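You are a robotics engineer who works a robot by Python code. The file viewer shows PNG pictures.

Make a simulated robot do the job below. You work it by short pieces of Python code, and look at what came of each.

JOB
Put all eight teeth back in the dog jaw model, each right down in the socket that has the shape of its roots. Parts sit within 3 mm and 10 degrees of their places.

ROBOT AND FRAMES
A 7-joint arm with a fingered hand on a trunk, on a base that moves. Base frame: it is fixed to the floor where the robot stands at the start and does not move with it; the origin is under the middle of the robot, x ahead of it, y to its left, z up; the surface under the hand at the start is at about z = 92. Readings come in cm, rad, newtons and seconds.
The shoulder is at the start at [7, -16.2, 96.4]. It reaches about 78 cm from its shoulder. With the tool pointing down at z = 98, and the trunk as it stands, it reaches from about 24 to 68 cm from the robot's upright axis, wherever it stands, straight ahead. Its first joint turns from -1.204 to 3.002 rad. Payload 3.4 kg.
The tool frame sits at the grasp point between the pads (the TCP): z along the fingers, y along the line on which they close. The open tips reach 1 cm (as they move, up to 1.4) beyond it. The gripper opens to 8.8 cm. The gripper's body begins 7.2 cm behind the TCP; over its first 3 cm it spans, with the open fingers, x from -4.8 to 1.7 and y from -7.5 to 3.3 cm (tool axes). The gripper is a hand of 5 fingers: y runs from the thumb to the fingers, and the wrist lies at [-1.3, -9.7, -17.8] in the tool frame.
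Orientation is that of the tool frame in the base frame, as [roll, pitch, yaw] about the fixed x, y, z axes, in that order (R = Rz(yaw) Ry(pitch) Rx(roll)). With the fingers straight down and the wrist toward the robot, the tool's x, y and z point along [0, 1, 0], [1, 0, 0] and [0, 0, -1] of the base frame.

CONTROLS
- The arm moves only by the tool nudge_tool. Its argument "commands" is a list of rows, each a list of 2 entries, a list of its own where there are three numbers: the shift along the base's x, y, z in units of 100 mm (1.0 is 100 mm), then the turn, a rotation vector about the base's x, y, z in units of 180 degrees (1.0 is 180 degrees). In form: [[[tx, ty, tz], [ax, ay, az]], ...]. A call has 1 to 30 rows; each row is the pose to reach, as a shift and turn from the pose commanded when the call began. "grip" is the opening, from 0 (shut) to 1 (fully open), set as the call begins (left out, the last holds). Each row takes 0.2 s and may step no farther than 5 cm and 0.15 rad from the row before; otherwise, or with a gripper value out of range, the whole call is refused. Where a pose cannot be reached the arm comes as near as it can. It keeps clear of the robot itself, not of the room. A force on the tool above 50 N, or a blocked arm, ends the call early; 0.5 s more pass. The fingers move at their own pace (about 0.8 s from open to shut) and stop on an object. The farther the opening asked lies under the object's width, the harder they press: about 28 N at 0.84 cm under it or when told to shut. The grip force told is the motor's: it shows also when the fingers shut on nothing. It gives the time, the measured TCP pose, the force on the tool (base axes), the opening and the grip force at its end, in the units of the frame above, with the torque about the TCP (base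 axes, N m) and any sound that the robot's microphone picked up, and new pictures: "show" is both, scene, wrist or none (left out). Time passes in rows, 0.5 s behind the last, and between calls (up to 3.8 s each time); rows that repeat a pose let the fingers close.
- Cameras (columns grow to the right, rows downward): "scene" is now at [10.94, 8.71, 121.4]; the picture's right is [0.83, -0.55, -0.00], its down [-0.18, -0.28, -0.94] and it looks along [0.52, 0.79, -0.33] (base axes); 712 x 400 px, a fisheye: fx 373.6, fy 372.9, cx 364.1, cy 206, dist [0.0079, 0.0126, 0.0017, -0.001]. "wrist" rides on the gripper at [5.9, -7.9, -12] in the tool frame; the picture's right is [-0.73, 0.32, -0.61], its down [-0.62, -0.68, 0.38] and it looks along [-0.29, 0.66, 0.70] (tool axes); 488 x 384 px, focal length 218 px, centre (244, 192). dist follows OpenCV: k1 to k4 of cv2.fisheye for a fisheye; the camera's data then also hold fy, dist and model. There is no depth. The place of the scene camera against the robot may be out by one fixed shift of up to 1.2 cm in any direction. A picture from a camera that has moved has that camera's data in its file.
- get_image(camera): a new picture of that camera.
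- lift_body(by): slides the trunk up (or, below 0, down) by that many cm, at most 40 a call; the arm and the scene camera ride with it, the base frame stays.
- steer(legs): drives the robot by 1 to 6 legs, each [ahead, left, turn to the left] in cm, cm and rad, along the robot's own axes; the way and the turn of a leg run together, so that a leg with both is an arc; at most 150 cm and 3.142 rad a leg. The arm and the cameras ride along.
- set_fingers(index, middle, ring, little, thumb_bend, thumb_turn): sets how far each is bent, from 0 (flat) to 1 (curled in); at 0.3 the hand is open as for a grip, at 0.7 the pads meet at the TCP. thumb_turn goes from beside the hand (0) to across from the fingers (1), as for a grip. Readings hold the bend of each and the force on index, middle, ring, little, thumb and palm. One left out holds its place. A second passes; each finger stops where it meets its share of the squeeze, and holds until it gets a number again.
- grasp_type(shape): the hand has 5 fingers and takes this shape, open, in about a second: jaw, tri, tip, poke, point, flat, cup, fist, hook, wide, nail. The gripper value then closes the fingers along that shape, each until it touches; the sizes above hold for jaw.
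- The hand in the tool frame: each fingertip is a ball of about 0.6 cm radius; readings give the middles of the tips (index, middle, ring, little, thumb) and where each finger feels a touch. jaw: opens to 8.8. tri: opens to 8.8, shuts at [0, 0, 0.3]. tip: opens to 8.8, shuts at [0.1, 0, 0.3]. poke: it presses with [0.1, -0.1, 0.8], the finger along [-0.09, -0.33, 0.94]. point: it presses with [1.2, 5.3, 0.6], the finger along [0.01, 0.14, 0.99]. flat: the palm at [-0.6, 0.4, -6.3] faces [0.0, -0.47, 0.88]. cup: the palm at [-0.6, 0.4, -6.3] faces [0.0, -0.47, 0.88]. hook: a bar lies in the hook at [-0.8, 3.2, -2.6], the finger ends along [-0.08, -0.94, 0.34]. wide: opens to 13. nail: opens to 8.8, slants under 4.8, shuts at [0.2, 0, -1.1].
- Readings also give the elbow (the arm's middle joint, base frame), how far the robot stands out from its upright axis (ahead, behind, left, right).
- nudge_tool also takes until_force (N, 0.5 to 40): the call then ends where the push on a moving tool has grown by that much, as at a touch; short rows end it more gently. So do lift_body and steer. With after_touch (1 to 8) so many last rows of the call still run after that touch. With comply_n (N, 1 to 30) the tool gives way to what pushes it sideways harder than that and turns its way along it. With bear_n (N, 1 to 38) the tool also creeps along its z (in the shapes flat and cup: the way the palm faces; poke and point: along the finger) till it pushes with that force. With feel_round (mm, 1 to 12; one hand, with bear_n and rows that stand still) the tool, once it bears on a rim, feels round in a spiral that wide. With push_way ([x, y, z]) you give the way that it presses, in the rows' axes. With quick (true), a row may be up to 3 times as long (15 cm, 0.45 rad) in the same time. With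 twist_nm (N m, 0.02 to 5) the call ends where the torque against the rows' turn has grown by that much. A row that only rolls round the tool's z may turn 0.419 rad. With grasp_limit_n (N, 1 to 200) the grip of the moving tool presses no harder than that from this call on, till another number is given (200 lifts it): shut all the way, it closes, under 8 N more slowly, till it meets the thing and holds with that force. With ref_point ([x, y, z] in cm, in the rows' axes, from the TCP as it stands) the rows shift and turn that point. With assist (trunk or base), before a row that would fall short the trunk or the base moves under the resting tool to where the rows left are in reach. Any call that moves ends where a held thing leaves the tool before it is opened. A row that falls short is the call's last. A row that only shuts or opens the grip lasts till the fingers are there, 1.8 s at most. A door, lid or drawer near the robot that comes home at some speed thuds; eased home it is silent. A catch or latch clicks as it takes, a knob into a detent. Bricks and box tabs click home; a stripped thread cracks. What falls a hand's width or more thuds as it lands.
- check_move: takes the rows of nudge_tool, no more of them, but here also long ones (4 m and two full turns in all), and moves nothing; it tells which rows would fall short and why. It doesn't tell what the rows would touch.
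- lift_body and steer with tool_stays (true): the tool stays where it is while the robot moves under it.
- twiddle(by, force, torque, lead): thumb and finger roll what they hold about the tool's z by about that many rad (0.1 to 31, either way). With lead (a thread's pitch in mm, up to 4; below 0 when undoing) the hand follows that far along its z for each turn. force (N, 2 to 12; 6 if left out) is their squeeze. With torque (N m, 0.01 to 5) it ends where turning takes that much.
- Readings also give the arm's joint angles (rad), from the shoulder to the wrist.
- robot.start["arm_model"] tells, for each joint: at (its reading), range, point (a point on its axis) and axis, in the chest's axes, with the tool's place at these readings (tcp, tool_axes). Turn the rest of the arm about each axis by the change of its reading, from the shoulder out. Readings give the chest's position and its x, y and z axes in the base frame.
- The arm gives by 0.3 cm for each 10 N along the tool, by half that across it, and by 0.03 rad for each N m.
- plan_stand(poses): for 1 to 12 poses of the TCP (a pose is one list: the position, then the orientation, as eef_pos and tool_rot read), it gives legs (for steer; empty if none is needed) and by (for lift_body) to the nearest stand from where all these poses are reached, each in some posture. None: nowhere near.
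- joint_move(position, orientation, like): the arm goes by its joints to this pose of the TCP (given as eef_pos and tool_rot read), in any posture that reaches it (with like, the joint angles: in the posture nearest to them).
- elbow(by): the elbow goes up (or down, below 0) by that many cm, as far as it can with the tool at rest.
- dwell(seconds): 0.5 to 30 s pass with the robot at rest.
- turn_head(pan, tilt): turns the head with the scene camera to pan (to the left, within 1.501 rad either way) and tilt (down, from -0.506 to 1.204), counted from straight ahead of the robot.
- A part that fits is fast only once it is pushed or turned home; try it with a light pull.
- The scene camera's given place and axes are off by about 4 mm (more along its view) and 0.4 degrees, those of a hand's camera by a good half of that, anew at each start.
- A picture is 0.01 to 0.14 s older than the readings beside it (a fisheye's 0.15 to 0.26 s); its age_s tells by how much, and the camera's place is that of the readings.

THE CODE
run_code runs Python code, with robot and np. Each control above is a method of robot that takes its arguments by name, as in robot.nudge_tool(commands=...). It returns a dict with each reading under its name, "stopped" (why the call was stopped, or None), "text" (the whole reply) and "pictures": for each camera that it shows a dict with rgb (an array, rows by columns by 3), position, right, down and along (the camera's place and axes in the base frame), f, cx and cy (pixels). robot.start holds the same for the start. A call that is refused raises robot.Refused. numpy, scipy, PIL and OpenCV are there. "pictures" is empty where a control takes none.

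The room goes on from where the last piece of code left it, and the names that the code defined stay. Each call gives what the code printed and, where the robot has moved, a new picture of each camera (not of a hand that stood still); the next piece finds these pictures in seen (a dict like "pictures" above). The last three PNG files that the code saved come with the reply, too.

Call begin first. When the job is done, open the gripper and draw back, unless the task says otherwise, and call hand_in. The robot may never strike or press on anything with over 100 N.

Request:
begin()

```text
The code runs in /workdir/runs/start0.
time: 0.0
eef_pos: [57.45, -4.8, 113.65]
tool_rot: [-3.141, -0.003, 1.57]
force: [0.5, -0.6, 0.2]
moment: [0.01, -0.02, -0.03]
width: 8.75
finger_force: 0.0
shape: jaw
bend: [0.3, 0.3, 0.3, 0.3, 0.3, 0.97]
finger forces: [0.1, 0.0, 0.1, 0.0, 0.0, 0.1]
fingertips: [[0.49, 4.92, 0.26], [-0.85, 5.09, 0.36], [-2.31, 5.02, 0.03], [-3.55, 4.82, -1.62], [-0.04, -5.01, 0.15]]
joint angles: [2.471, 0.126, -2.108, 0.796, 2.11, -1.41, 0.557]
elbow: [27.43, -17.77, 119.94]
trunk travel left (down, up): [-45.0, 49.0]
robot x, y, heading: [-0.21, 0.06, 0.002]
stands out: [63.9, 26.1, 26.1, 26.1]
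chest position: [0.05, -0.07, 96.35]
chest axes: [[1.0, 0.0, -0.0008], [0.0, 1.0, 0.0009], [0.0008, -0.0009, 1.0]]
head pan, tilt: [0.986, 0.339]
at 0 s; pictures: scene, wrist
```

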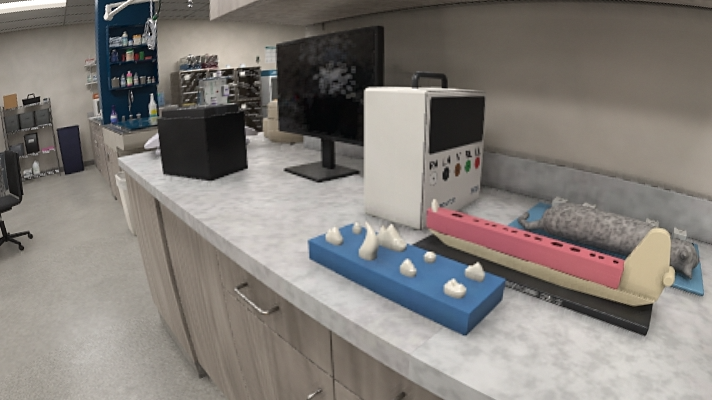

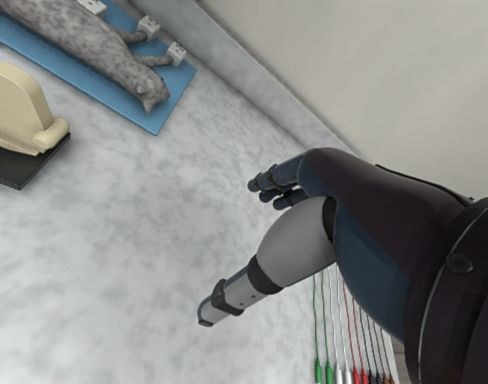

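```python
import os, json
from PIL import Image
print(os.getcwd(), os.listdir('.'))
s=robot.start
for k,v in s.items():
    if k=='pictures':
        for c,p in v.items():
            print(c,{kk:(vv if kk!='rgb' else vv.shape) for kk,vv in p.items()})
    else: print(k,v)
im=Image.fromarray(s['pictures']['scene']['rgb'])
im.crop((290,170,712,350)).resize((422*3,180*3),Image.LANCZOS).save('a.png')
```

```text
/workdir/runs/start0 ['now.json', '.link', '.new', '.mark', '.shown', 'printed.txt', 'pics']
stopped None
text time: 0.0
eef_pos: [57.45, -4.8, 113.65]
tool_rot: [-3.141, -0.003, 1.57]
force: [0.5, -0.6, 0.2]
moment: [0.01, -0.02, -0.03]
width: 8.75
finger_force: 0.0
shape: jaw
bend: [0.3, 0.3, 0.3, 0.3, 0.3, 0.97]
finger forces: [0.1, 0.0, 0.1, 0.0, 0.0, 0.1]
fingertips: [[0.49, 4.92, 0.26], [-0.85, 5.09, 0.36], [-2.31, 5.02, 0.03], [-3.55, 4.82, -1.62], [-0.04, -5.01, 0.15]]
joint angles: [2.471, 0.126, -2.108, 0.796, 2.11, -1.41, 0.557]
elbow: [27.43, -17.77, 119.94]
trunk travel left (down, up): [-45.0, 49.0]
robot x, y, heading: [-0.21, 0.06, 0.002]
stands out: [63.9, 26.1, 26.1, 26.1]
chest position: [0.05, -0.07, 96.35]
chest axes: [[1.0, 0.0, -0.0008], [0.0, 1.0, 0.0009], [0.0008, -0.0009, 1.0]]
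head pan, tilt: [0.986, 0.339]
time 0.0
eef_pos [57.45, -4.8, 113.65]
tool_rot [-3.141, -0.003, 1.57]
force [0.5, -0.6, 0.2]
moment [0.01, -0.02, -0.03]
width 8.75
finger_force 0.0
shape jaw
bend [0.3, 0.3, 0.3, 0.3, 0.3, 0.97]
finger forces [0.1, 0.0, 0.1, 0.0, 0.0, 0.1]
fingertips [[0.49, 4.92, 0.26], [-0.85, 5.09, 0.36], [-2.31, 5.02, 0.03], [-3.55, 4.82, -1.62], [-0.04, -5.01, 0.15]]
joint angles [2.471, 0.126, -2.108, 0.796, 2.11, -1.41, 0.557]
elbow [27.43, -17.77, 119.94]
trunk travel left (down, up) [-45.0, 49.0]
robot x, y, heading [-0.21, 0.06, 0.002]
stands out [63.9, 26.1, 26.1, 26.1]
chest position [0.05, -0.07, 96.35]
chest axes [[1.0, 0.0, -0.0008], [0.0, 1.0, 0.0009], [0.0008, -0.0009, 1.0]]
head pan, tilt [0.986, 0.339]
scene {'position': array([ 10.94,   8.71, 121.4 ]), 'right': array([ 0.8339, -0.552 , -0.0012]), 'down': array([-0.184 , -0.276 , -0.9434]), 'along': array([ 0.5204,  0.7869, -0.3317]), 'f': 373.6, 'cx': 364.1, 'cy': 206.0, 'fy': 372.9, 'dist': array([ 0.0079,  0.0126,  0.0017, -0.001 ]), 'model': 'fisheye', 'age_s': 0.246, 'rgb': (400, 712, 3)}
wrist {'position': array([ 49.59,   1.21, 125.75]), 'right': array([ 0.3227, -0.7264,  0.6068]), 'down': array([-0.6814, -0.6232, -0.3836]), 'along': array([ 0.6568, -0.2897, -0.6962]), 'f': 217.6, 'cx': 244.0, 'cy': 192.0, 'age_s': 0.099, 'rgb': (384, 488, 3)}
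arm_model {'at': [2.47156, 0.12514, -2.10888, 0.7957, 2.10993, -1.41005, 0.55641], 'range': [[-1.15192, 2.96706], [-0.40143, 2.56563], [-2.56563, 2.56563], [0.03491, 2.51327], [-2.86234, 2.86234], [-1.41372, 1.41372], [-3.00197, 3.00197]], 'point': [[6.92, -9.42, 0.01], [6.92, -16.08, 0.02], [12.62, -17.23, 7.23], [27.27, -17.48, 23.39], [33.99, -15.08, 28.6], [47.57, -5.82, 35.29], [50.89, -5.82, 30.9]], 'axis': [[0.0, -1.0, 0.0009], [0.7843, -0.0006, -0.6204], [0.6156, -0.1241, 0.7783], [-0.6338, 0.5091, 0.5824], [0.7654, 0.5217, 0.3769], [0.4214, -0.8489, 0.3191], [0.6027, -0.0008, -0.798]], 'slides': [False, False, False, False, False, False, False], 'tcp': [57.28, -4.57, 17.52], 'tool_axes': [[0.0001, 1.0, -0.0009], [1.0, -0.0001, 0.0011], [0.0011, -0.0009, -1.0]]}
at 0 s; pictures: a.png
```

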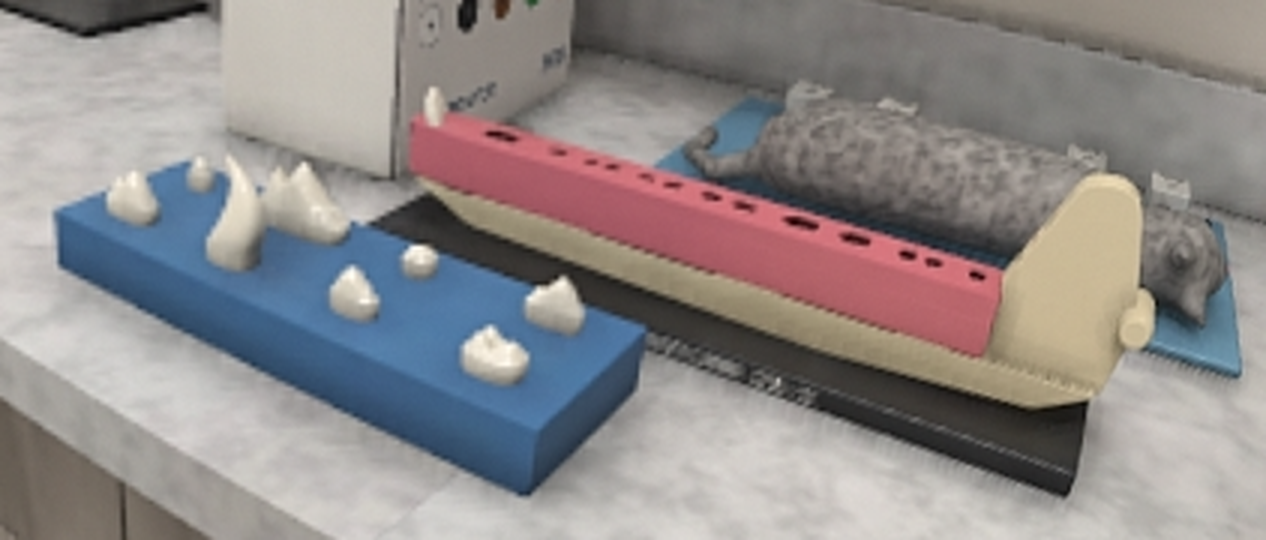

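```python
lib = r'''
import numpy as np, cv2, pickle, os
from PIL import Image, ImageDraw
from scipy.spatial.transform import Rotation as Rot
np.set_printoptions(precision=3,suppress=True,linewidth=150)
def ray(p,u,v):
    x=(u-p['cx'])/p['f']; y=(v-p['cy'])/p.get('fy',p['f'])
    if p.get('model')=='fisheye':
        k=p['dist']; td=np.hypot(x,y); t=td
        for _ in range(20):
            t=td/(1+k[0]*t**2+k[1]*t**4+k[2]*t**6+k[3]*t**8)
        s=np.sin(t)/max(td,1e-9); d=np.array([x*s,y*s,np.cos(t)])
    else: d=np.array([x,y,1.]); d/=np.linalg.norm(d)
    return d[0]*np.array(p['right'])+d[1]*np.array(p['down'])+d[2]*np.array(p['along'])
def proj(p,P):
    P=np.asarray(P,float); d=P-np.array(p['position'])
    x=d@np.array(p['right']); y=d@np.array(p['down']); z=d@np.array(p['along'])
    if p.get('model')=='fisheye':
        k=p['dist']; r=np.hypot(x,y); t=np.arctan2(r,z); td=t*(1+k[0]*t**2+k[1]*t**4+k[2]*t**6+k[3]*t**8)
        s=td/np.maximum(r,1e-9); a,b=x*s,y*s
    else: a,b=x/z,y/z
    return np.stack([a*p['f']+p['cx'],b*p.get('fy',p['f'])+p['cy']],-1)
def onz(p,u,v,z):
    d=ray(p,u,v); o=np.array(p['position']); return o+d*(z-o[2])/d[2]
def tri(obs):
    A=np.zeros((3,3));b=np.zeros(3)
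    for p,u,v in obs:
        d=ray(p,u,v);M=np.eye(3)-np.outer(d,d);A+=M;b+=M@np.array(p['position'])
    X=np.linalg.solve(A,b)
    return X,[np.round(proj(p,X)-[u,v],1) for p,u,v in obs]
def crop(p,box,s,name,grid=10,marks=None):
    rgb=p['rgb'] if isinstance(p,dict) else p
    x0,y0,x1,y1=[int(b) for b in box]
    im=Image.fromarray(rgb).crop((x0,y0,x1,y1)).resize((int((x1-x0)*s),int((y1-y0)*s)),Image.BICUBIC)
    d=ImageDraw.Draw(im)
    if grid:
        for x in range((x0//grid+1)*grid,x1,grid):
            X=(x-x0+.5)*s; d.line([X,0,X,6],fill=(255,255,0)); d.text((X-8,7),str(x),fill=(255,255,0))
        for y in range((y0//grid+1)*grid,y1,grid):
            Y=(y-y0+.5)*s; d.line([0,Y,6,Y],fill=(255,255,0)); d.text((8,Y-5),str(y),fill=(255,255,0))
    if marks is not None:
        for m in marks:
            X=(m[0]-x0+.5)*s;Y=(m[1]-y0+.5)*s
            d.line([X-4,Y,X+4,Y],fill=(0,255,0));d.line([X,Y-4,X,Y+4],fill=(0,255,0))
    if name: im.save(name)
    return im
def RM(rpy): return Rot.from_euler('xyz',rpy).as_matrix()
def RPY(R): return Rot.from_matrix(R).as_euler('xyz')
'''
open('lib.py','w').write(lib); exec(lib)
p=robot.start['pictures']['scene']
def c(x,y): return (290+x/3-.5,170+y/3-.5)
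for n,(x,y),z in [('blk front right bottom',(527,493),92),('blk front left bottom',(59,265),92),('blk back right bottom',(640,385),92),('base fr',(1068,495),92),('mon',(392,177),92),('mon2',(228,132),92)]:
    print(n,onz(p,*c(x,y),z))
for z in (94.5,95,95.5): print(z,onz(p,*c(537,430),z),onz(p,*c(56,212),z),onz(p,*c(645,327),z),onz(p,*c(188,160),z))
for z in (97,98,99,100): print(z,onz(p,*c(500,135),z),onz(p,*c(977,274),z))
print('edge',onz(p,*c(0,338),92),onz(p,*c(330,530),92), onz(p,120,158,92))
print(os.listdir('pics'))
```

```text
blk front right bottom [41.068 31.587 92.   ]
blk front left bottom [34.375 61.27  92.   ]
blk back right bottom [51.605 33.775 92.   ]
base fr [59.751 13.676 92.   ]
mon [58.928 60.559 92.   ]
mon2 [54.52  74.042 92.   ]
94.5 [41.911 32.274 94.5  ] [35.17 62.97 94.5 ] [52.554 34.722 94.5  ] [45.827 65.636 94.5  ]
95 [41.336 31.836 95.   ] [34.719 61.962 95.   ] [51.781 34.238 95.   ] [45.179 64.578 95.   ]
95.5 [40.76  31.398 95.5  ] [34.269 60.953 95.5  ] [51.007 33.755 95.5  ] [44.53 63.52 95.5 ]
97 [60.975 52.946 97.   ] [67.5   23.428 97.   ]
98 [58.925 51.133 98.   ] [65.182 22.825 98.   ]
99 [56.874 49.32  99.   ] [62.864 22.222 99.   ]
100 [ 54.823  47.507 100.   ] [ 60.546  21.619 100.   ]
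edge [28.196 55.481 92.   ] [33.083 34.693 92.   ] [ -2.999 203.563  92.   ]
['001_scene.png', '000_scene.png', '000_wrist.json', '000_scene.json', '001_wrist.json', '001_wrist.png', '000_wrist.png', '001_scene.json']
at 0 s; pictures: none, as the robot has not moved
```

```python
ims=[]
for pan,tilt in [(1.45,0.9),(0.3,0.6),(-0.6,0.5)]:
    r=robot.turn_head(pan=pan,tilt=tilt); ims.append(r['pictures']['scene'])
Image.fromarray(np.vstack([i['rgb'] for i in ims])).save('a.png')
print(r['text'])
```

```text
time: 4.7
eef_pos: [57.46, -4.8, 113.65]
tool_rot: [-3.139, -0.003, 1.57]
force: [0.8, 0.0, 1.1]
moment: [0.0, -0.01, -0.03]
width: 8.75
finger_force: 0.1
shape: jaw
bend: [0.3, 0.3, 0.3, 0.3, 0.3, 0.97]
finger forces: [0.0, 0.0, 0.1, 0.0, 0.1, 0.0]
fingertips: [[0.49, 4.92, 0.26], [-0.85, 5.09, 0.36], [-2.31, 5.02, 0.03], [-3.55, 4.82, -1.62], [-0.04, -5.01, 0.15]]
joint angles: [2.471, 0.124, -2.108, 0.794, 2.11, -1.412, 0.557]
elbow: [27.43, -17.77, 119.94]
trunk travel left (down, up): [-45.0, 49.0]
robot x, y, heading: [-0.21, 0.06, 0.002]
stands out: [63.9, 26.1, 26.1, 26.1]
chest position: [0.05, -0.08, 96.35]
chest axes: [[1.0, 0.0, -0.0009], [0.0, 1.0, 0.001], [0.0009, -0.001, 1.0]]
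head pan, tilt: [-0.6, 0.499]
at 5 s; pictures: scene, wrist, a.png
```

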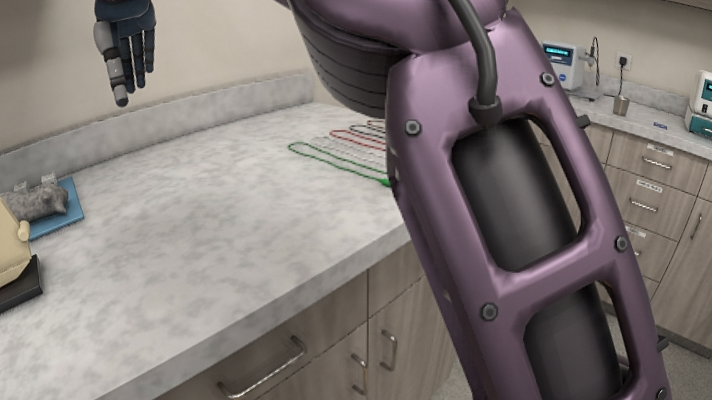

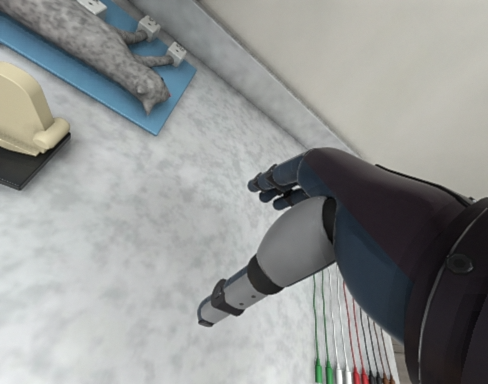

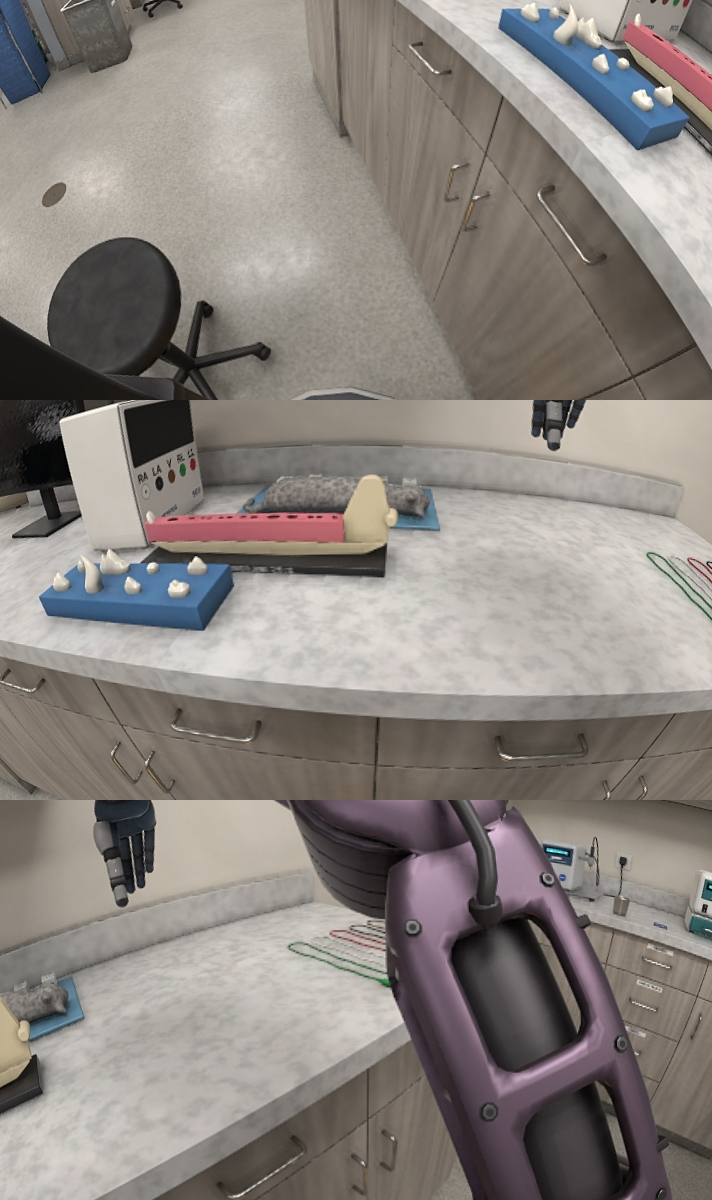

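```python
p=ims[0]
for n,u,v,z in [('caster1',263,353,2),('caster2',206,311,2),('hub',185,362,10),('seat c',115,305,48),('seat c',115,305,55),('seat r',180,290,50),('seat r',160,350,50),('cab bottom',435,300,10),('cab bottom',345,135,10),('edge',712,375,92),('edge',420,5,92)]:
    print(n,onz(p,u,v,z))
p=ims[1]
for u,v in [(0,240),(200,283),(380,293),(700,288)]: print(onz(p,u,v,92))
r=robot.turn_head(pan=0.6,tilt=-0.15); up=r['pictures']['scene']
r=robot.turn_head(pan=1.5,tilt=1.1); dn=r['pictures']['scene']
Image.fromarray(np.vstack([up['rgb'],dn['rgb']])).save('a.png')
```

```text
caster1 [-21.858  42.911   2.   ]
caster2 [-42.37   58.684   2.   ]
hub [-44.855  38.19   10.   ]
seat c [-46.039  40.246  48.   ]
seat c [-40.667  36.943  55.   ]
seat r [-28.433  42.429  50.   ]
seat r [-31.379  29.27   50.   ]
cab bottom [33.356 51.862 10.   ]
cab bottom [ 12.471 131.336  10.   ]
edge [34.282  6.198 92.   ]
edge [23.248 70.006 92.   ]
[26.21  65.589 92.   ]
[33.316 26.424 92.   ]
[38.148  8.582 92.   ]
[ 46.942 -29.816  92.   ]
at 8 s; pictures: scene, wrist, a.png
```

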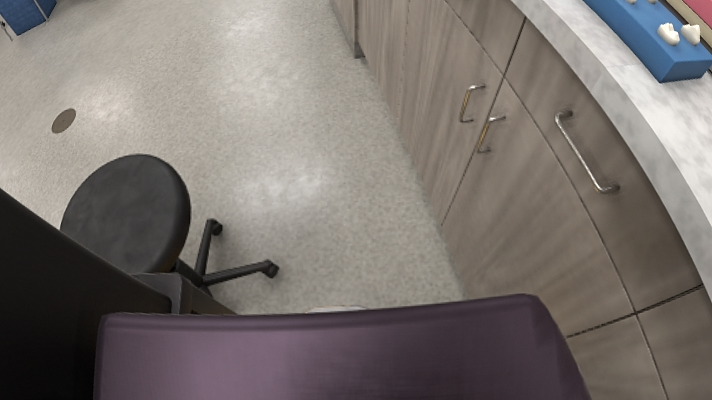

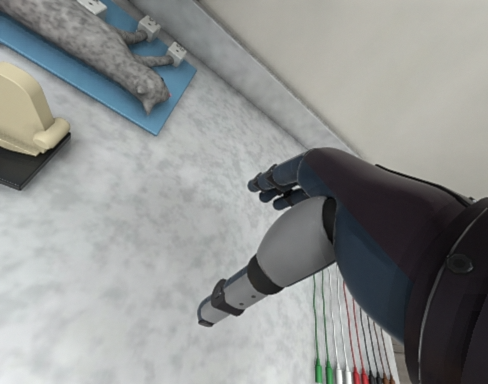

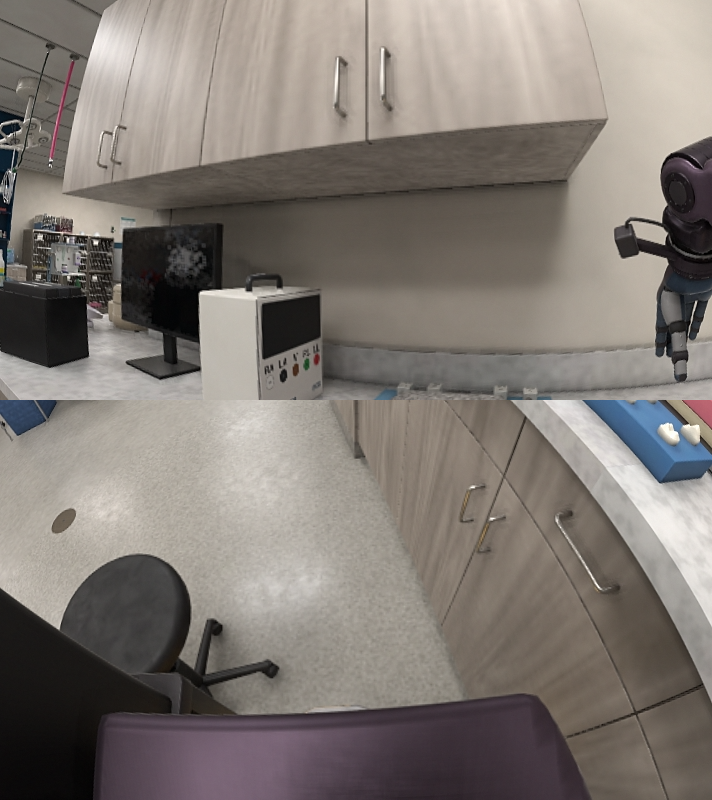

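```python
p=ims[1]
A=onz(p,100,267,92); 
for u,v in [(445,92),(550,97),(660,113),(220,85)]: print('splash',onz(p,u,v,92))
th=0.222; U=np.array([np.cos(th),np.sin(th),0]); V=np.array([-np.sin(th),np.cos(th),0])
def uv(P): return np.array([P@U,P@V,P[2]])
def onu(p,u,v,uu):
    d=ray(p,u,v);o=p['position'];return o+d*(uu-o@U)/(d@U)
for w in (100,105,110):
    c1=onu(up,567,181,w); print(w,uv(c1),uv(onz(up,607,119,c1[2])),uv(onz(up,367,143,c1[2])))
print(uv(onz(p,445,92,92)), uv(onz(p,550,97,92)))
print(uv(onu(ims[1],372,76,66.5)))
print(uv(onu(up,250,297,70.7)))
```

```text
splash [105.652  10.07   92.   ]
splash [116.743 -18.286  92.   ]
splash [127.003 -57.532  92.   ]
splash [98.128 71.867 92.   ]
100 [100.    -12.762 143.185] [ 60.517 -12.244 143.185] [ 61.678  20.775 143.185]
105 [105.    -13.644 144.159] [ 63.219 -13.096 144.159] [ 64.447  21.845 144.159]
110 [110.    -14.526 145.132] [ 65.92  -13.948 145.132] [ 67.216  22.916 145.132]
[105.277 -13.44   92.   ] [109.851 -43.542  92.   ]
[ 66.5     2.537 105.343]
[ 70.7    48.226 119.276]
at 8 s; pictures: none, as the robot has not moved
```

```python
lib2=r'''
S={}
def upd(r):
    S['r']=r; S['p']=np.array(r['eef_pos']); S['R']=RM(r['tool_rot']); return r
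def brief(r):
    print('t',r['time'],'pos',r['eef_pos'],'rot',r['tool_rot'],'F',r['force'],'M',r['moment'],'w',r['width'],'gf',r['finger_force'],'ff',r['finger forces'],'stop',r['stopped'], r.get('sound',''))
def rows_to(dp,rv,step=3.0,astep=0.12):
    dp=np.array(dp,float);rv=np.array(rv,float)
    n=max(1,int(np.ceil(max(np.linalg.norm(dp)/step,np.linalg.norm(rv)/astep))))
    return [[(dp*(i+1)/n/10).tolist(),(rv*(i+1)/n/np.pi).tolist()] for i in range(n)]
'''
open('lib2.py','w').write(lib2); exec(lib2)
r=upd(robot.nudge_tool(commands=rows_to([-12,0,0],[0,0,0]))); brief(r)
r=robot.turn_head(pan=0.3,tilt=0.6)
r=upd(robot.steer(legs=[[4.0,5,0.22]])); print(r['robot x, y, heading'],r['stopped'])
x,y,h=r['robot x, y, heading']; tgt=9*U+21*V
d=tgt[:2]-[x,y]; a=d@[np.cos(h),np.sin(h)]; l=d@[-np.sin(h),np.cos(h)]; print(a,l)
r=upd(robot.steer(legs=[[float(a),float(l),0]])); print(r['text'])
```

```text
t 10.4 pos [45.37, -4.58, 113.94] rot [-3.139, -0.003, 1.57] F [-0.5, -0.7, 0.0] M [-0.03, 0.03, 0.02] w 8.78 gf 0.0 ff [0.0, 0.0, 0.0, 0.0, 0.1, 0.0] stop None 
[3.53, 5.45, 0.218] None
4.2907646256982055 16.47828193872094
time: 15.5
eef_pos: [49.37, 27.94, 113.87]
tool_rot: [-3.14, -0.001, 1.79]
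force: [1.0, 0.2, -0.5]
moment: [-0.02, -0.04, 0.01]
width: 8.78
finger_force: 0.1
shape: jaw
bend: [0.3, 0.3, 0.3, 0.3, 0.3, 0.97]
finger forces: [0.0, 0.0, 0.0, 0.0, 0.0, 0.0]
fingertips: [[0.49, 4.92, 0.26], [-0.85, 5.09, 0.36], [-2.31, 5.02, 0.03], [-3.55, 4.82, -1.62], [-0.04, -5.01, 0.15]]
joint angles: [2.761, 0.354, -2.068, 1.438, 2.122, -1.386, 0.902]
elbow: [28.21, 2.53, 123.64]
trunk travel left (down, up): [-45.0, 49.0]
robot x, y, heading: [4.13, 22.78, 0.221]
stands out: [51.8, 26.1, 26.1, 32.1]
chest position: [3.95, 22.4, 96.29]
chest axes: [[0.9763, 0.2163, -0.0005], [-0.2163, 0.9763, 0.0007], [0.0007, -0.0006, 1.0]]
head pan, tilt: [0.302, 0.6]
at 16 s; pictures: scene, wrist
```

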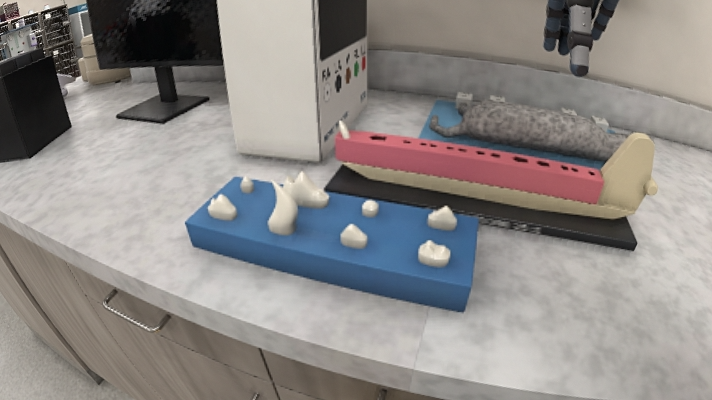

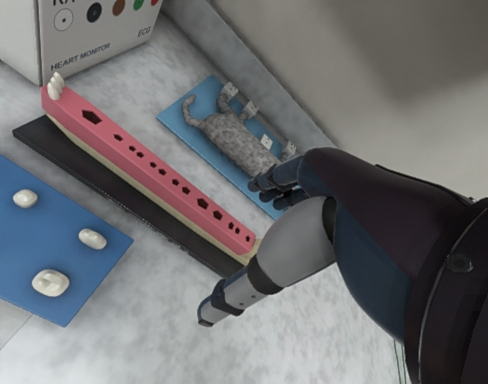

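```python
crop(seen['wrist'],(30,60,270,280),5,'a.png',grid=20)
crop(seen['scene'],(180,150,490,290),4.5,'b.png',grid=20)
crop(seen['scene'],(325,110,665,250),4.3,'c.png',grid=20)
PICS={}
PICS['s0']=seen['scene'];PICS['w0']=seen['wrist']
print({k:v for k,v in seen['wrist'].items() if k!='rgb'})
```

```text
{'position': array([ 40.28,  32.14, 125.93]), 'right': array([ 0.474, -0.639,  0.606]), 'down': array([-0.53 , -0.756, -0.384]), 'along': array([ 0.703, -0.14 , -0.697]), 'f': 217.6, 'cx': 244.0, 'cy': 192.0, 'age_s': 0.086}
at 16 s; pictures: a.png, b.png, c.png
```

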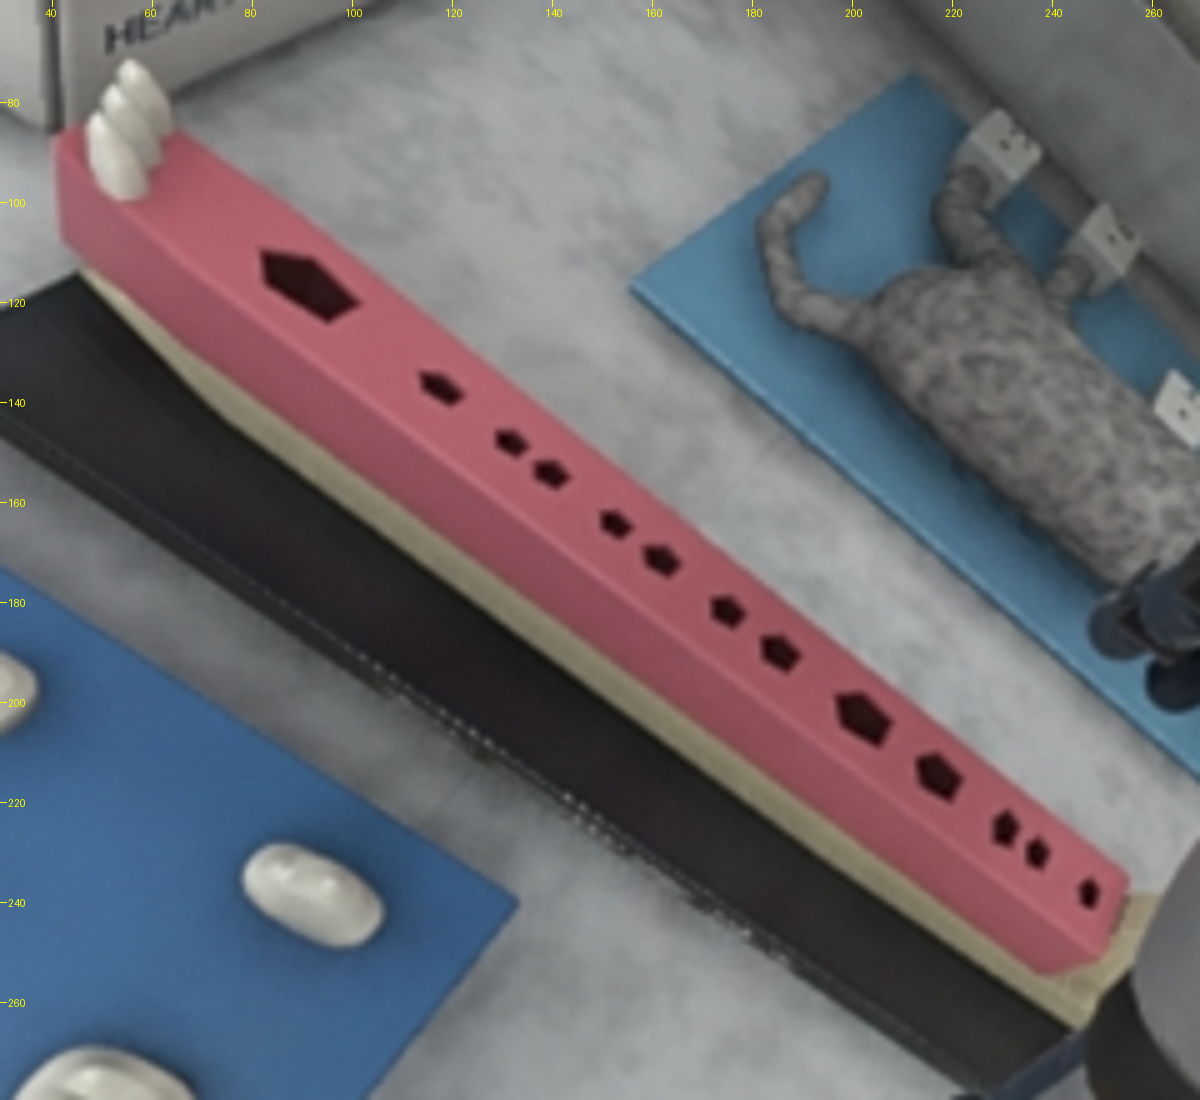

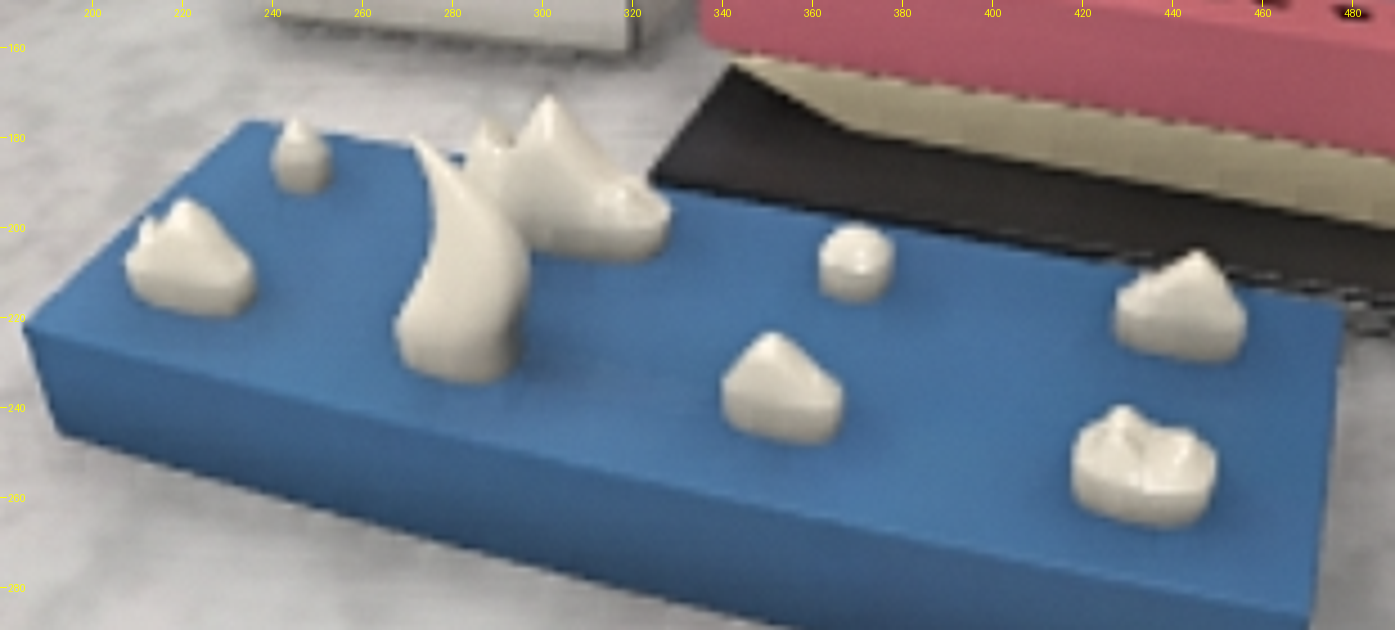

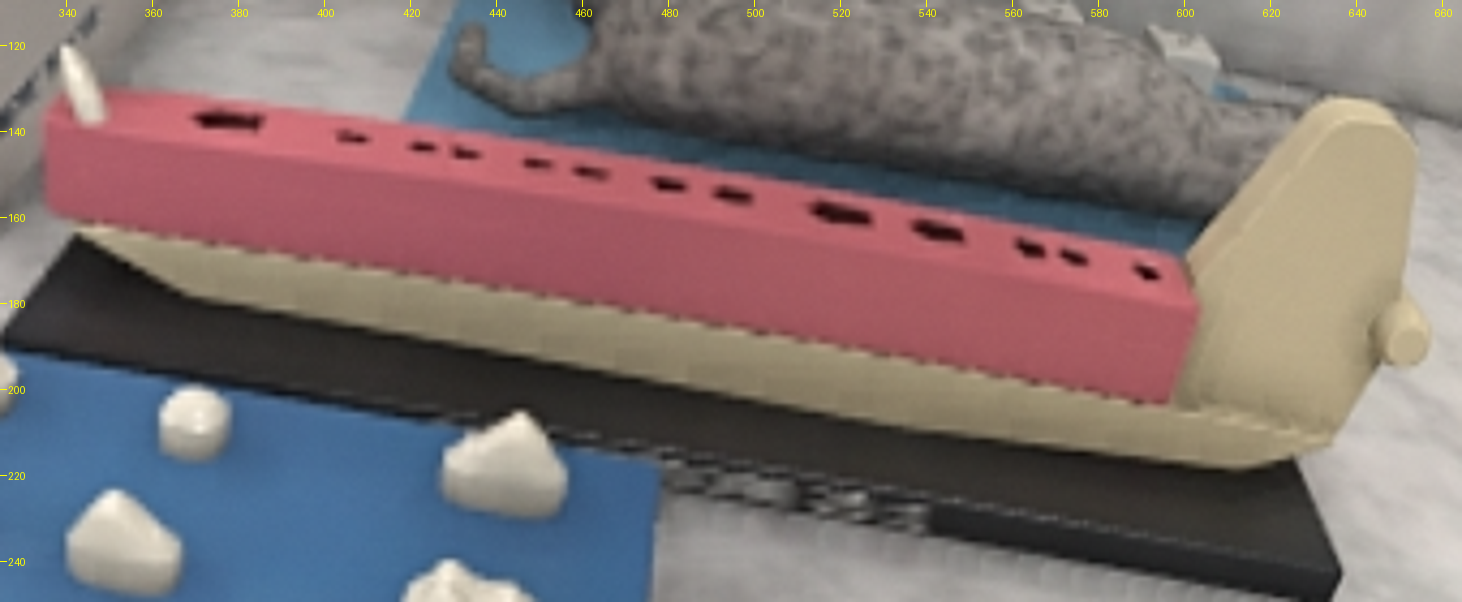

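```python
lib3=r'''
th=0.222; U=np.array([np.cos(th),np.sin(th),0]); V=np.array([-np.sin(th),np.cos(th),0]); Z=np.array([0,0,1.])
W=np.stack([U,V,Z],1)   # work -> base
def b2w(P): return np.asarray(P,float)@W
def w2b(P): return np.asarray(P,float)@W.T
R0=np.array([[0,1,0],[1,0,0],[0,0,-1.]]).T   # in work frame
def Rv(v): return Rot.from_rotvec(np.array(v,float)).as_matrix()
def Rz(deg): return Rv([0,0,np.radians(deg)])
def Ru(deg): return Rv([np.radians(deg),0,0])
def Rvv(deg): return Rv([0,np.radians(deg),0])
def pw(): return b2w(S['p'])
def Rw(): return W.T@S['R']
def wcam(p):
    q=dict(p)
    for k in ('position','right','down','along'): q[k]=b2w(p[k])
    return q
def br(r=None):
    r=r or S['r']
    e=Rot.from_matrix(W.T@RM(r['tool_rot'])@R0.T).as_rotvec()
    print('t',r['time'],'P',b2w(r['eef_pos']).round(2),'rv',np.degrees(e).round(1),'F',b2w(r['force']).round(1),'M',b2w(r['moment']).round(2),'w',r['width'],'gf',r['finger_force'],'ff',r['finger forces'],'stop',r['stopped'], [(k,r[k]) for k in r if 'sound' in k or 'hear' in k])
def rel(dp=(0,0,0),rv=(0,0,0),step=3.0,astep=0.12,hold=0,**kw):
    rows=rows_to(w2b(dp),w2b(rv),step,astep); rows+= [rows[-1]]*hold
    r=None
    if len(rows)<=30: return upd(robot.nudge_tool(commands=rows,**kw))
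    n=int(np.ceil(len(rows)/28))
    for i in range(n):
        r=rel(np.array(dp)/n,np.array(rv)/n,step,astep,0,**kw)
        if r['stopped']: break
    return r
def goto(P=None,R=None,fix=1,tol=0.06,**kw):
    P=pw() if P is None else np.array(P,float); R=Rw() if R is None else R
    for i in range(fix+1):
        dp=P-pw(); rv=Rot.from_matrix(R@Rw().T).as_rotvec()
        if i>0 and np.linalg.norm(dp)<tol and np.linalg.norm(rv)<0.005: break
        if i>0 and (np.linalg.norm(dp)>1.5 or np.linalg.norm(rv)>0.08): print('goto: far off',dp,rv); break
        r=rel(dp,rv,**kw)
        if r['stopped']: print('STOP',r['stopped']); break
    return S['r']
def chk(P,R):
    dp=np.array(P)-pw(); rv=Rot.from_matrix(R@Rw().T).as_rotvec()
    return robot.check_move(commands=[[(w2b(dp)/10).tolist(),(w2b(rv)/np.pi).tolist()]])['text']
def snap(cam,name=None,n=1):
    acc=[]
    for i in range(n):
        r=robot.get_image(camera=cam); p=r['pictures'][cam]; acc.append(p['rgb'].astype(np.float32))
    q=wcam(p); q['f32']=np.mean(acc,0); q['rgb']=np.clip(q['f32']+.5,0,255).astype(np.uint8)
    q['P']=pw();q['R']=Rw(); q['cam']=cam; q['tips']=np.array(S['r']['fingertips']); q['chest']=S['r']['chest position']; q['head']=S['r']['head pan, tilt']
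    if name: PICS[name]=q
    return q
def ortho(p,ur,vr,z,s=40):
    us=np.arange(ur[1],ur[0],-1/s); vs=np.arange(vr[1],vr[0],-1/s)
    G=np.stack([np.repeat(us[:,None],len(vs),1),np.repeat(vs[None],len(us),0),np.full((len(us),len(vs)),z)],-1)
    m=proj(p,G).astype(np.float32)
    return cv2.remap(p['rgb'],m[...,0],m[...,1],cv2.INTER_CUBIC)
def ogrid(a,ur,vr,s=40,g=1):
    im=Image.fromarray(a);d=ImageDraw.Draw(im)
    for v in np.arange(np.ceil(vr[0]),vr[1],g):
        X=(vr[1]-v)*s; d.line([X,0,X,6],fill=(255,255,0)); d.text((X-6,7),'%g'%v,fill=(255,255,0))
    for u in np.arange(np.ceil(ur[0]),ur[1],g):
        Y=(ur[1]-u)*s; d.line([0,Y,6,Y],fill=(255,255,0)); d.text((8,Y-5),'%g'%u,fill=(255,255,0))
    return im
def stack(ims,name,horiz=False):
    ims=[i if isinstance(i,Image.Image) else Image.fromarray(i) for i in ims]
    w=sum(i.width for i in ims) if horiz else max(i.width for i in ims); h=max(i.height for i in ims) if horiz else sum(i.height for i in ims)
    o=Image.new('RGB',(w,h));k=0
    for i in ims:
        o.paste(i,(k,0) if horiz else (0,k)); k+=i.width if horiz else i.height
    if name: o.save(name)
    return o
'''
open('lib3.py','w').write(lib3); exec(lib3)
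PICS['s0']=wcam(PICS['s0']);PICS['w0']=wcam(PICS['w0'])
br()
r=robot.turn_head(pan=-0.3,tilt=0.3)
sh=[]
for shape in ('tip','tri','nail','jaw'):
    r=upd(robot.grasp_type(shape=shape)); print(shape,r['width'],r['bend'],r['fingertips'])
    for g in (0.4,0.25,0.12,0):
        r=rel(grip=g,hold=3); print('  ',g,r['width'],r['bend'],r['fingertips'])
        if g==0.12: sh.append((snap('wrist'),snap('scene')))
stack([stack([crop(a,(150,130,380,330),1.7,None,0) for a,b in sh],None,True),stack([crop(b,(300,60,450,230),2.6,None,0) for a,b in sh],None,True)],'a.png')
```

```text
t 15.5 P [ 54.31  16.38 113.87] rv [ 0.1  0.1 -0.2] F [ 1.  -0.  -0.5] M [-0.03 -0.03  0.01] w 8.78 gf 0.1 ff [0.0, 0.0, 0.0, 0.0, 0.0, 0.0] stop None []
tip 8.62 [0.31, 0.9, 0.92, 0.92, 0.33, 0.97] [[-0.06, 4.76, 0.2], [-0.68, -0.29, -3.6], [-2.11, -0.46, -4.27], [-3.06, -0.79, -4.56], [-0.04, -5.01, 0.15]]
   0.4 3.46 [0.53, 0.93, 0.95, 0.96, 0.55, 1.0] [[0.05, 2.38, 0.3], [-0.69, -0.21, -3.94], [-2.13, -0.64, -4.61], [-3.13, -0.67, -5.09], [0.0, -2.4, 0.23]]
   0.25 2.23 [0.6, 0.93, 0.95, 0.96, 0.6, 1.0] [[0.01, 1.69, 0.35], [-0.69, -0.27, -3.95], [-2.13, -0.64, -4.61], [-2.98, -0.72, -5.15], [0.02, -1.69, 0.2]]
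   0.12 1.21 [0.65, 0.93, 0.95, 0.96, 0.65, 1.0] [[0.12, 1.11, 0.34], [-0.69, -0.27, -3.95], [-2.12, -0.59, -4.75], [-3.11, -0.73, -5.26], [0.01, -1.07, 0.24]]
   0 0.01 [0.78, 0.95, 1.0, 1.0, 0.88, 1.0] [[0.45, -1.65, -0.58], [-0.84, 0.08, -4.35], [-2.07, -0.67, -5.23], [-2.98, -0.61, -5.63], [-0.3, 1.22, -0.37]]
tri 8.16 [0.31, 0.32, 0.95, 0.97, 0.34, 0.98] [[0.67, 4.75, 0.34], [-0.69, 4.83, 0.35], [-2.09, -0.66, -4.77], [-2.96, -0.68, -5.3], [0.01, -4.74, 0.18]]
   0.4 3.55 [0.54, 0.55, 0.95, 0.96, 0.54, 1.0] [[0.67, 2.3, 0.31], [-0.63, 2.37, 0.25], [-2.14, -0.57, -4.67], [-2.94, -0.67, -5.18], [-0.01, -2.43, 0.23]]
   0.25 2.21 [0.61, 0.6, 0.95, 0.96, 0.6, 1.0] [[0.78, 1.69, 0.32], [-0.68, 1.72, 0.24], [-2.14, -0.57, -4.67], [-3.12, -0.8, -5.27], [0.04, -1.75, 0.17]]
   0.12 1.06 [0.65, 0.66, 0.96, 0.96, 0.65, 1.0] [[0.8, 1.05, 0.28], [-0.72, 1.15, 0.24], [-2.03, -0.57, -4.66], [-3.12, -0.8, -5.27], [-0.02, -1.2, 0.19]]
   0 0.0 [0.73, 0.76, 1.0, 1.0, 0.77, 1.0] [[0.67, -0.25, -0.02], [-0.94, -0.87, -0.36], [-2.01, -0.66, -5.19], [-2.97, -0.61, -5.7], [0.03, 1.46, -0.59]]
nail 7.75 [0.33, 0.92, 0.96, 0.97, 0.34, 1.0] [[0.2, 4.72, 0.28], [-0.86, -0.61, -3.8], [-2.2, -0.59, -4.77], [-3.13, -0.78, -5.3], [-0.1, -4.16, 0.4]]
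   0.4 3.47 [0.63, 0.93, 0.95, 0.96, 0.42, 1.0] [[0.12, 2.33, -1.03], [-0.73, -0.29, -4.02], [-2.08, -0.58, -4.68], [-3.08, -0.63, -5.17], [0.13, -2.41, -1.07]]
   0.25 2.25 [0.71, 0.93, 0.95, 0.96, 0.5, 1.0] [[0.23, 1.81, -1.07], [-0.64, -0.24, -3.88], [-2.12, -0.58, -4.55], [-3.08, -0.63, -5.17], [0.1, -1.67, -1.26]]
   0.12 1.07 [0.73, 0.93, 0.95, 0.96, 0.5, 1.0] [[0.15, 1.1, -0.96], [-0.64, -0.36, -4.0], [-2.12, -0.58, -4.55], [-3.03, -0.71, -5.25], [0.22, -1.18, -1.18]]
   0 0.03 [0.76, 0.99, 0.99, 1.0, 0.56, 1.0] [[0.43, 0.27, -1.03], [-0.67, -0.31, -4.67], [-2.08, -0.61, -5.22], [-2.96, -0.67, -5.58], [0.2, -0.38, -1.32]]
jaw 7.71 [0.33, 0.36, 0.36, 0.45, 0.35, 0.99] [[0.39, 4.69, 0.34], [-0.87, 4.32, 0.38], [-2.3, 4.25, 0.22], [-3.61, 3.73, -1.13], [-0.04, -4.58, 0.19]]
   0.4 3.61 [0.54, 0.54, 0.54, 0.54, 0.52, 1.0] [[0.45, 2.34, 0.26], [-1.03, 2.4, 0.32], [-2.39, 2.35, 0.16], [-3.55, 2.51, -0.96], [-0.04, -2.38, 0.26]]
   0.25 2.19 [0.6, 0.6, 0.59, 0.6, 0.59, 1.0] [[0.54, 1.58, 0.38], [-0.92, 1.68, 0.4], [-2.28, 1.76, 0.05], [-3.66, 1.94, -0.97], [-0.01, -1.81, 0.18]]
   0.12 1.23 [0.66, 0.66, 0.65, 0.65, 0.64, 1.0] [[0.47, 1.08, 0.38], [-0.85, 1.16, 0.33], [-2.26, 1.24, 0.11], [-3.61, 1.35, -0.94], [0.04, -1.11, 0.21]]
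   0 0.02 [0.72, 0.71, 0.71, 0.71, 0.75, 1.0] [[0.53, -0.12, 0.15], [-1.02, 0.23, 0.38], [-2.35, 0.17, -0.03], [-3.59, 0.36, -0.97], [-0.19, 0.34, 0.04]]
at 48 s; pictures: scene, wrist, a.png
```

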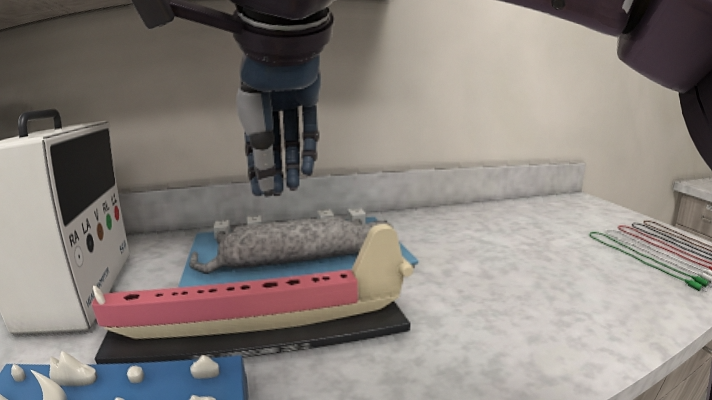

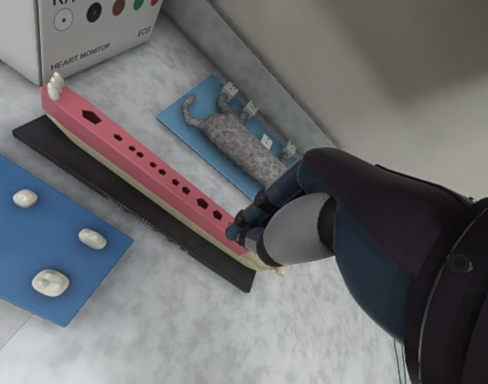

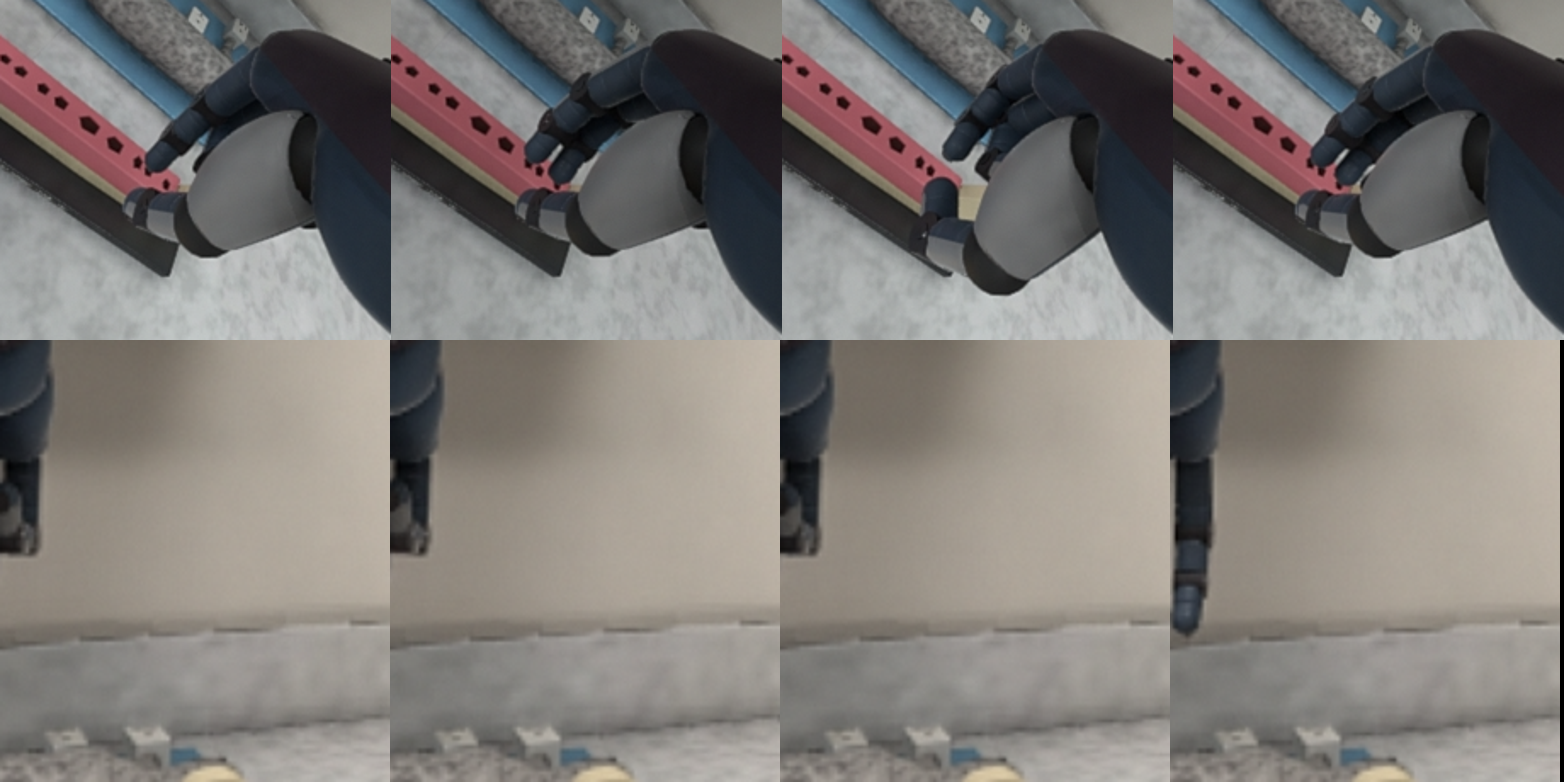

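```python
r=upd(robot.grasp_type(shape='tip')); r=rel(grip=0.3,hold=3)
r=robot.turn_head(pan=0.1,tilt=0.5)
for P in ([68,26,106],[68,12,106],[60,28,104]): print(chk(P,R0))
k=0
for P in ([60,18,110],[68,14,107],[68,21,106],[68,28,106],[61,28,105],[61,20,105],[61,12,107]):
    goto(P,R0); br(); snap('wrist','j%d'%k,2); k+=1
stack([stack([PICS['j%d'%i]['rgb'] for i in range(a,a+3)],None,True) for a in (1,4)],'a.png')
```

```text
every row is in reach
fingertips at the last pose, as now bent (base frame): [[62.4, 40.7, 105.6], [60.3, 39.5, 110.0], [60.4, 38.1, 110.6], [60.5, 37.1, 111.2], [58.6, 39.8, 105.7]]
every row is in reach
fingertips at the last pose, as now bent (base frame): [[65.4, 27.0, 105.6], [63.3, 25.8, 110.0], [63.5, 24.4, 110.6], [63.6, 23.4, 111.2], [61.6, 26.2, 105.7]]
every row is in reach
fingertips at the last pose, as now bent (base frame): [[54.1, 40.9, 103.6], [52.0, 39.7, 108.0], [52.1, 38.3, 108.6], [52.3, 37.3, 109.2], [50.3, 40.0, 103.7]]
t 53.4 P [ 60.    18.03 110.02] rv [ 0.1  0.1 -0.2] F [ 0.4 -0.9 -1.1] M [ 0.03  0.02 -0.02] w 2.58 gf 0.0 ff [0.1, 0.0, 0.0, 0.0, 0.0, 0.0] stop None []
t 56.0 P [ 68.07  13.97 107.  ] rv [-0.2 -0.3  0.3] F [0.6 0.6 0.9] M [-0.02 -0.04  0.  ] w 2.58 gf 0.0 ff [0.0, 0.0, 0.0, 0.1, 0.0, 0.0] stop None []
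t 57.7 P [ 67.89  20.97 105.96] rv [ 0.  -0.1  0.1] F [ 0.7 -0.1  0.3] M [ 0.02  0.01 -0.02] w 2.58 gf 0.1 ff [0.1, 0.0, 0.0, 0.0, 0.0, 0.0] stop None []
t 59.5 P [ 67.96  27.97 106.03] rv [-0.   0.   0.1] F [ 0.9  1.1 -0.1] M [ 0.    0.02 -0.01] w 2.58 gf 0.1 ff [0.0, 0.0, 0.0, 0.0, 0.1, 0.1] stop None []
t 61.2 P [ 60.82  28.02 105.12] rv [-0.   0.1  0.2] F [-0.9  0.5 -0.1] M [ 0.03 -0.03  0.  ] w 2.58 gf 0.0 ff [0.0, 0.0, 0.1, 0.1, 0.1, 0.1] stop None []
t 62.9 P [ 61.14  19.99 105.01] rv [ 0.3 -0.2 -0.2] F [ 0.1 -0.1  0.2] M [ 0.01 -0.03  0.  ] w 2.58 gf 0.0 ff [0.1, 0.0, 0.0, 0.0, 0.0, 0.1] stop None []
t 65.0 P [ 61.09  12.05 106.98] rv [-0.2 -0.3  0.3] F [-0.4 -0.2 -0.2] M [ 0.02  0.03 -0.02] w 2.58 gf 0.1 ff [0.0, 0.0, 0.1, 0.0, 0.0, 0.1] stop None []
at 65 s; pictures: scene, wrist, a.png
```

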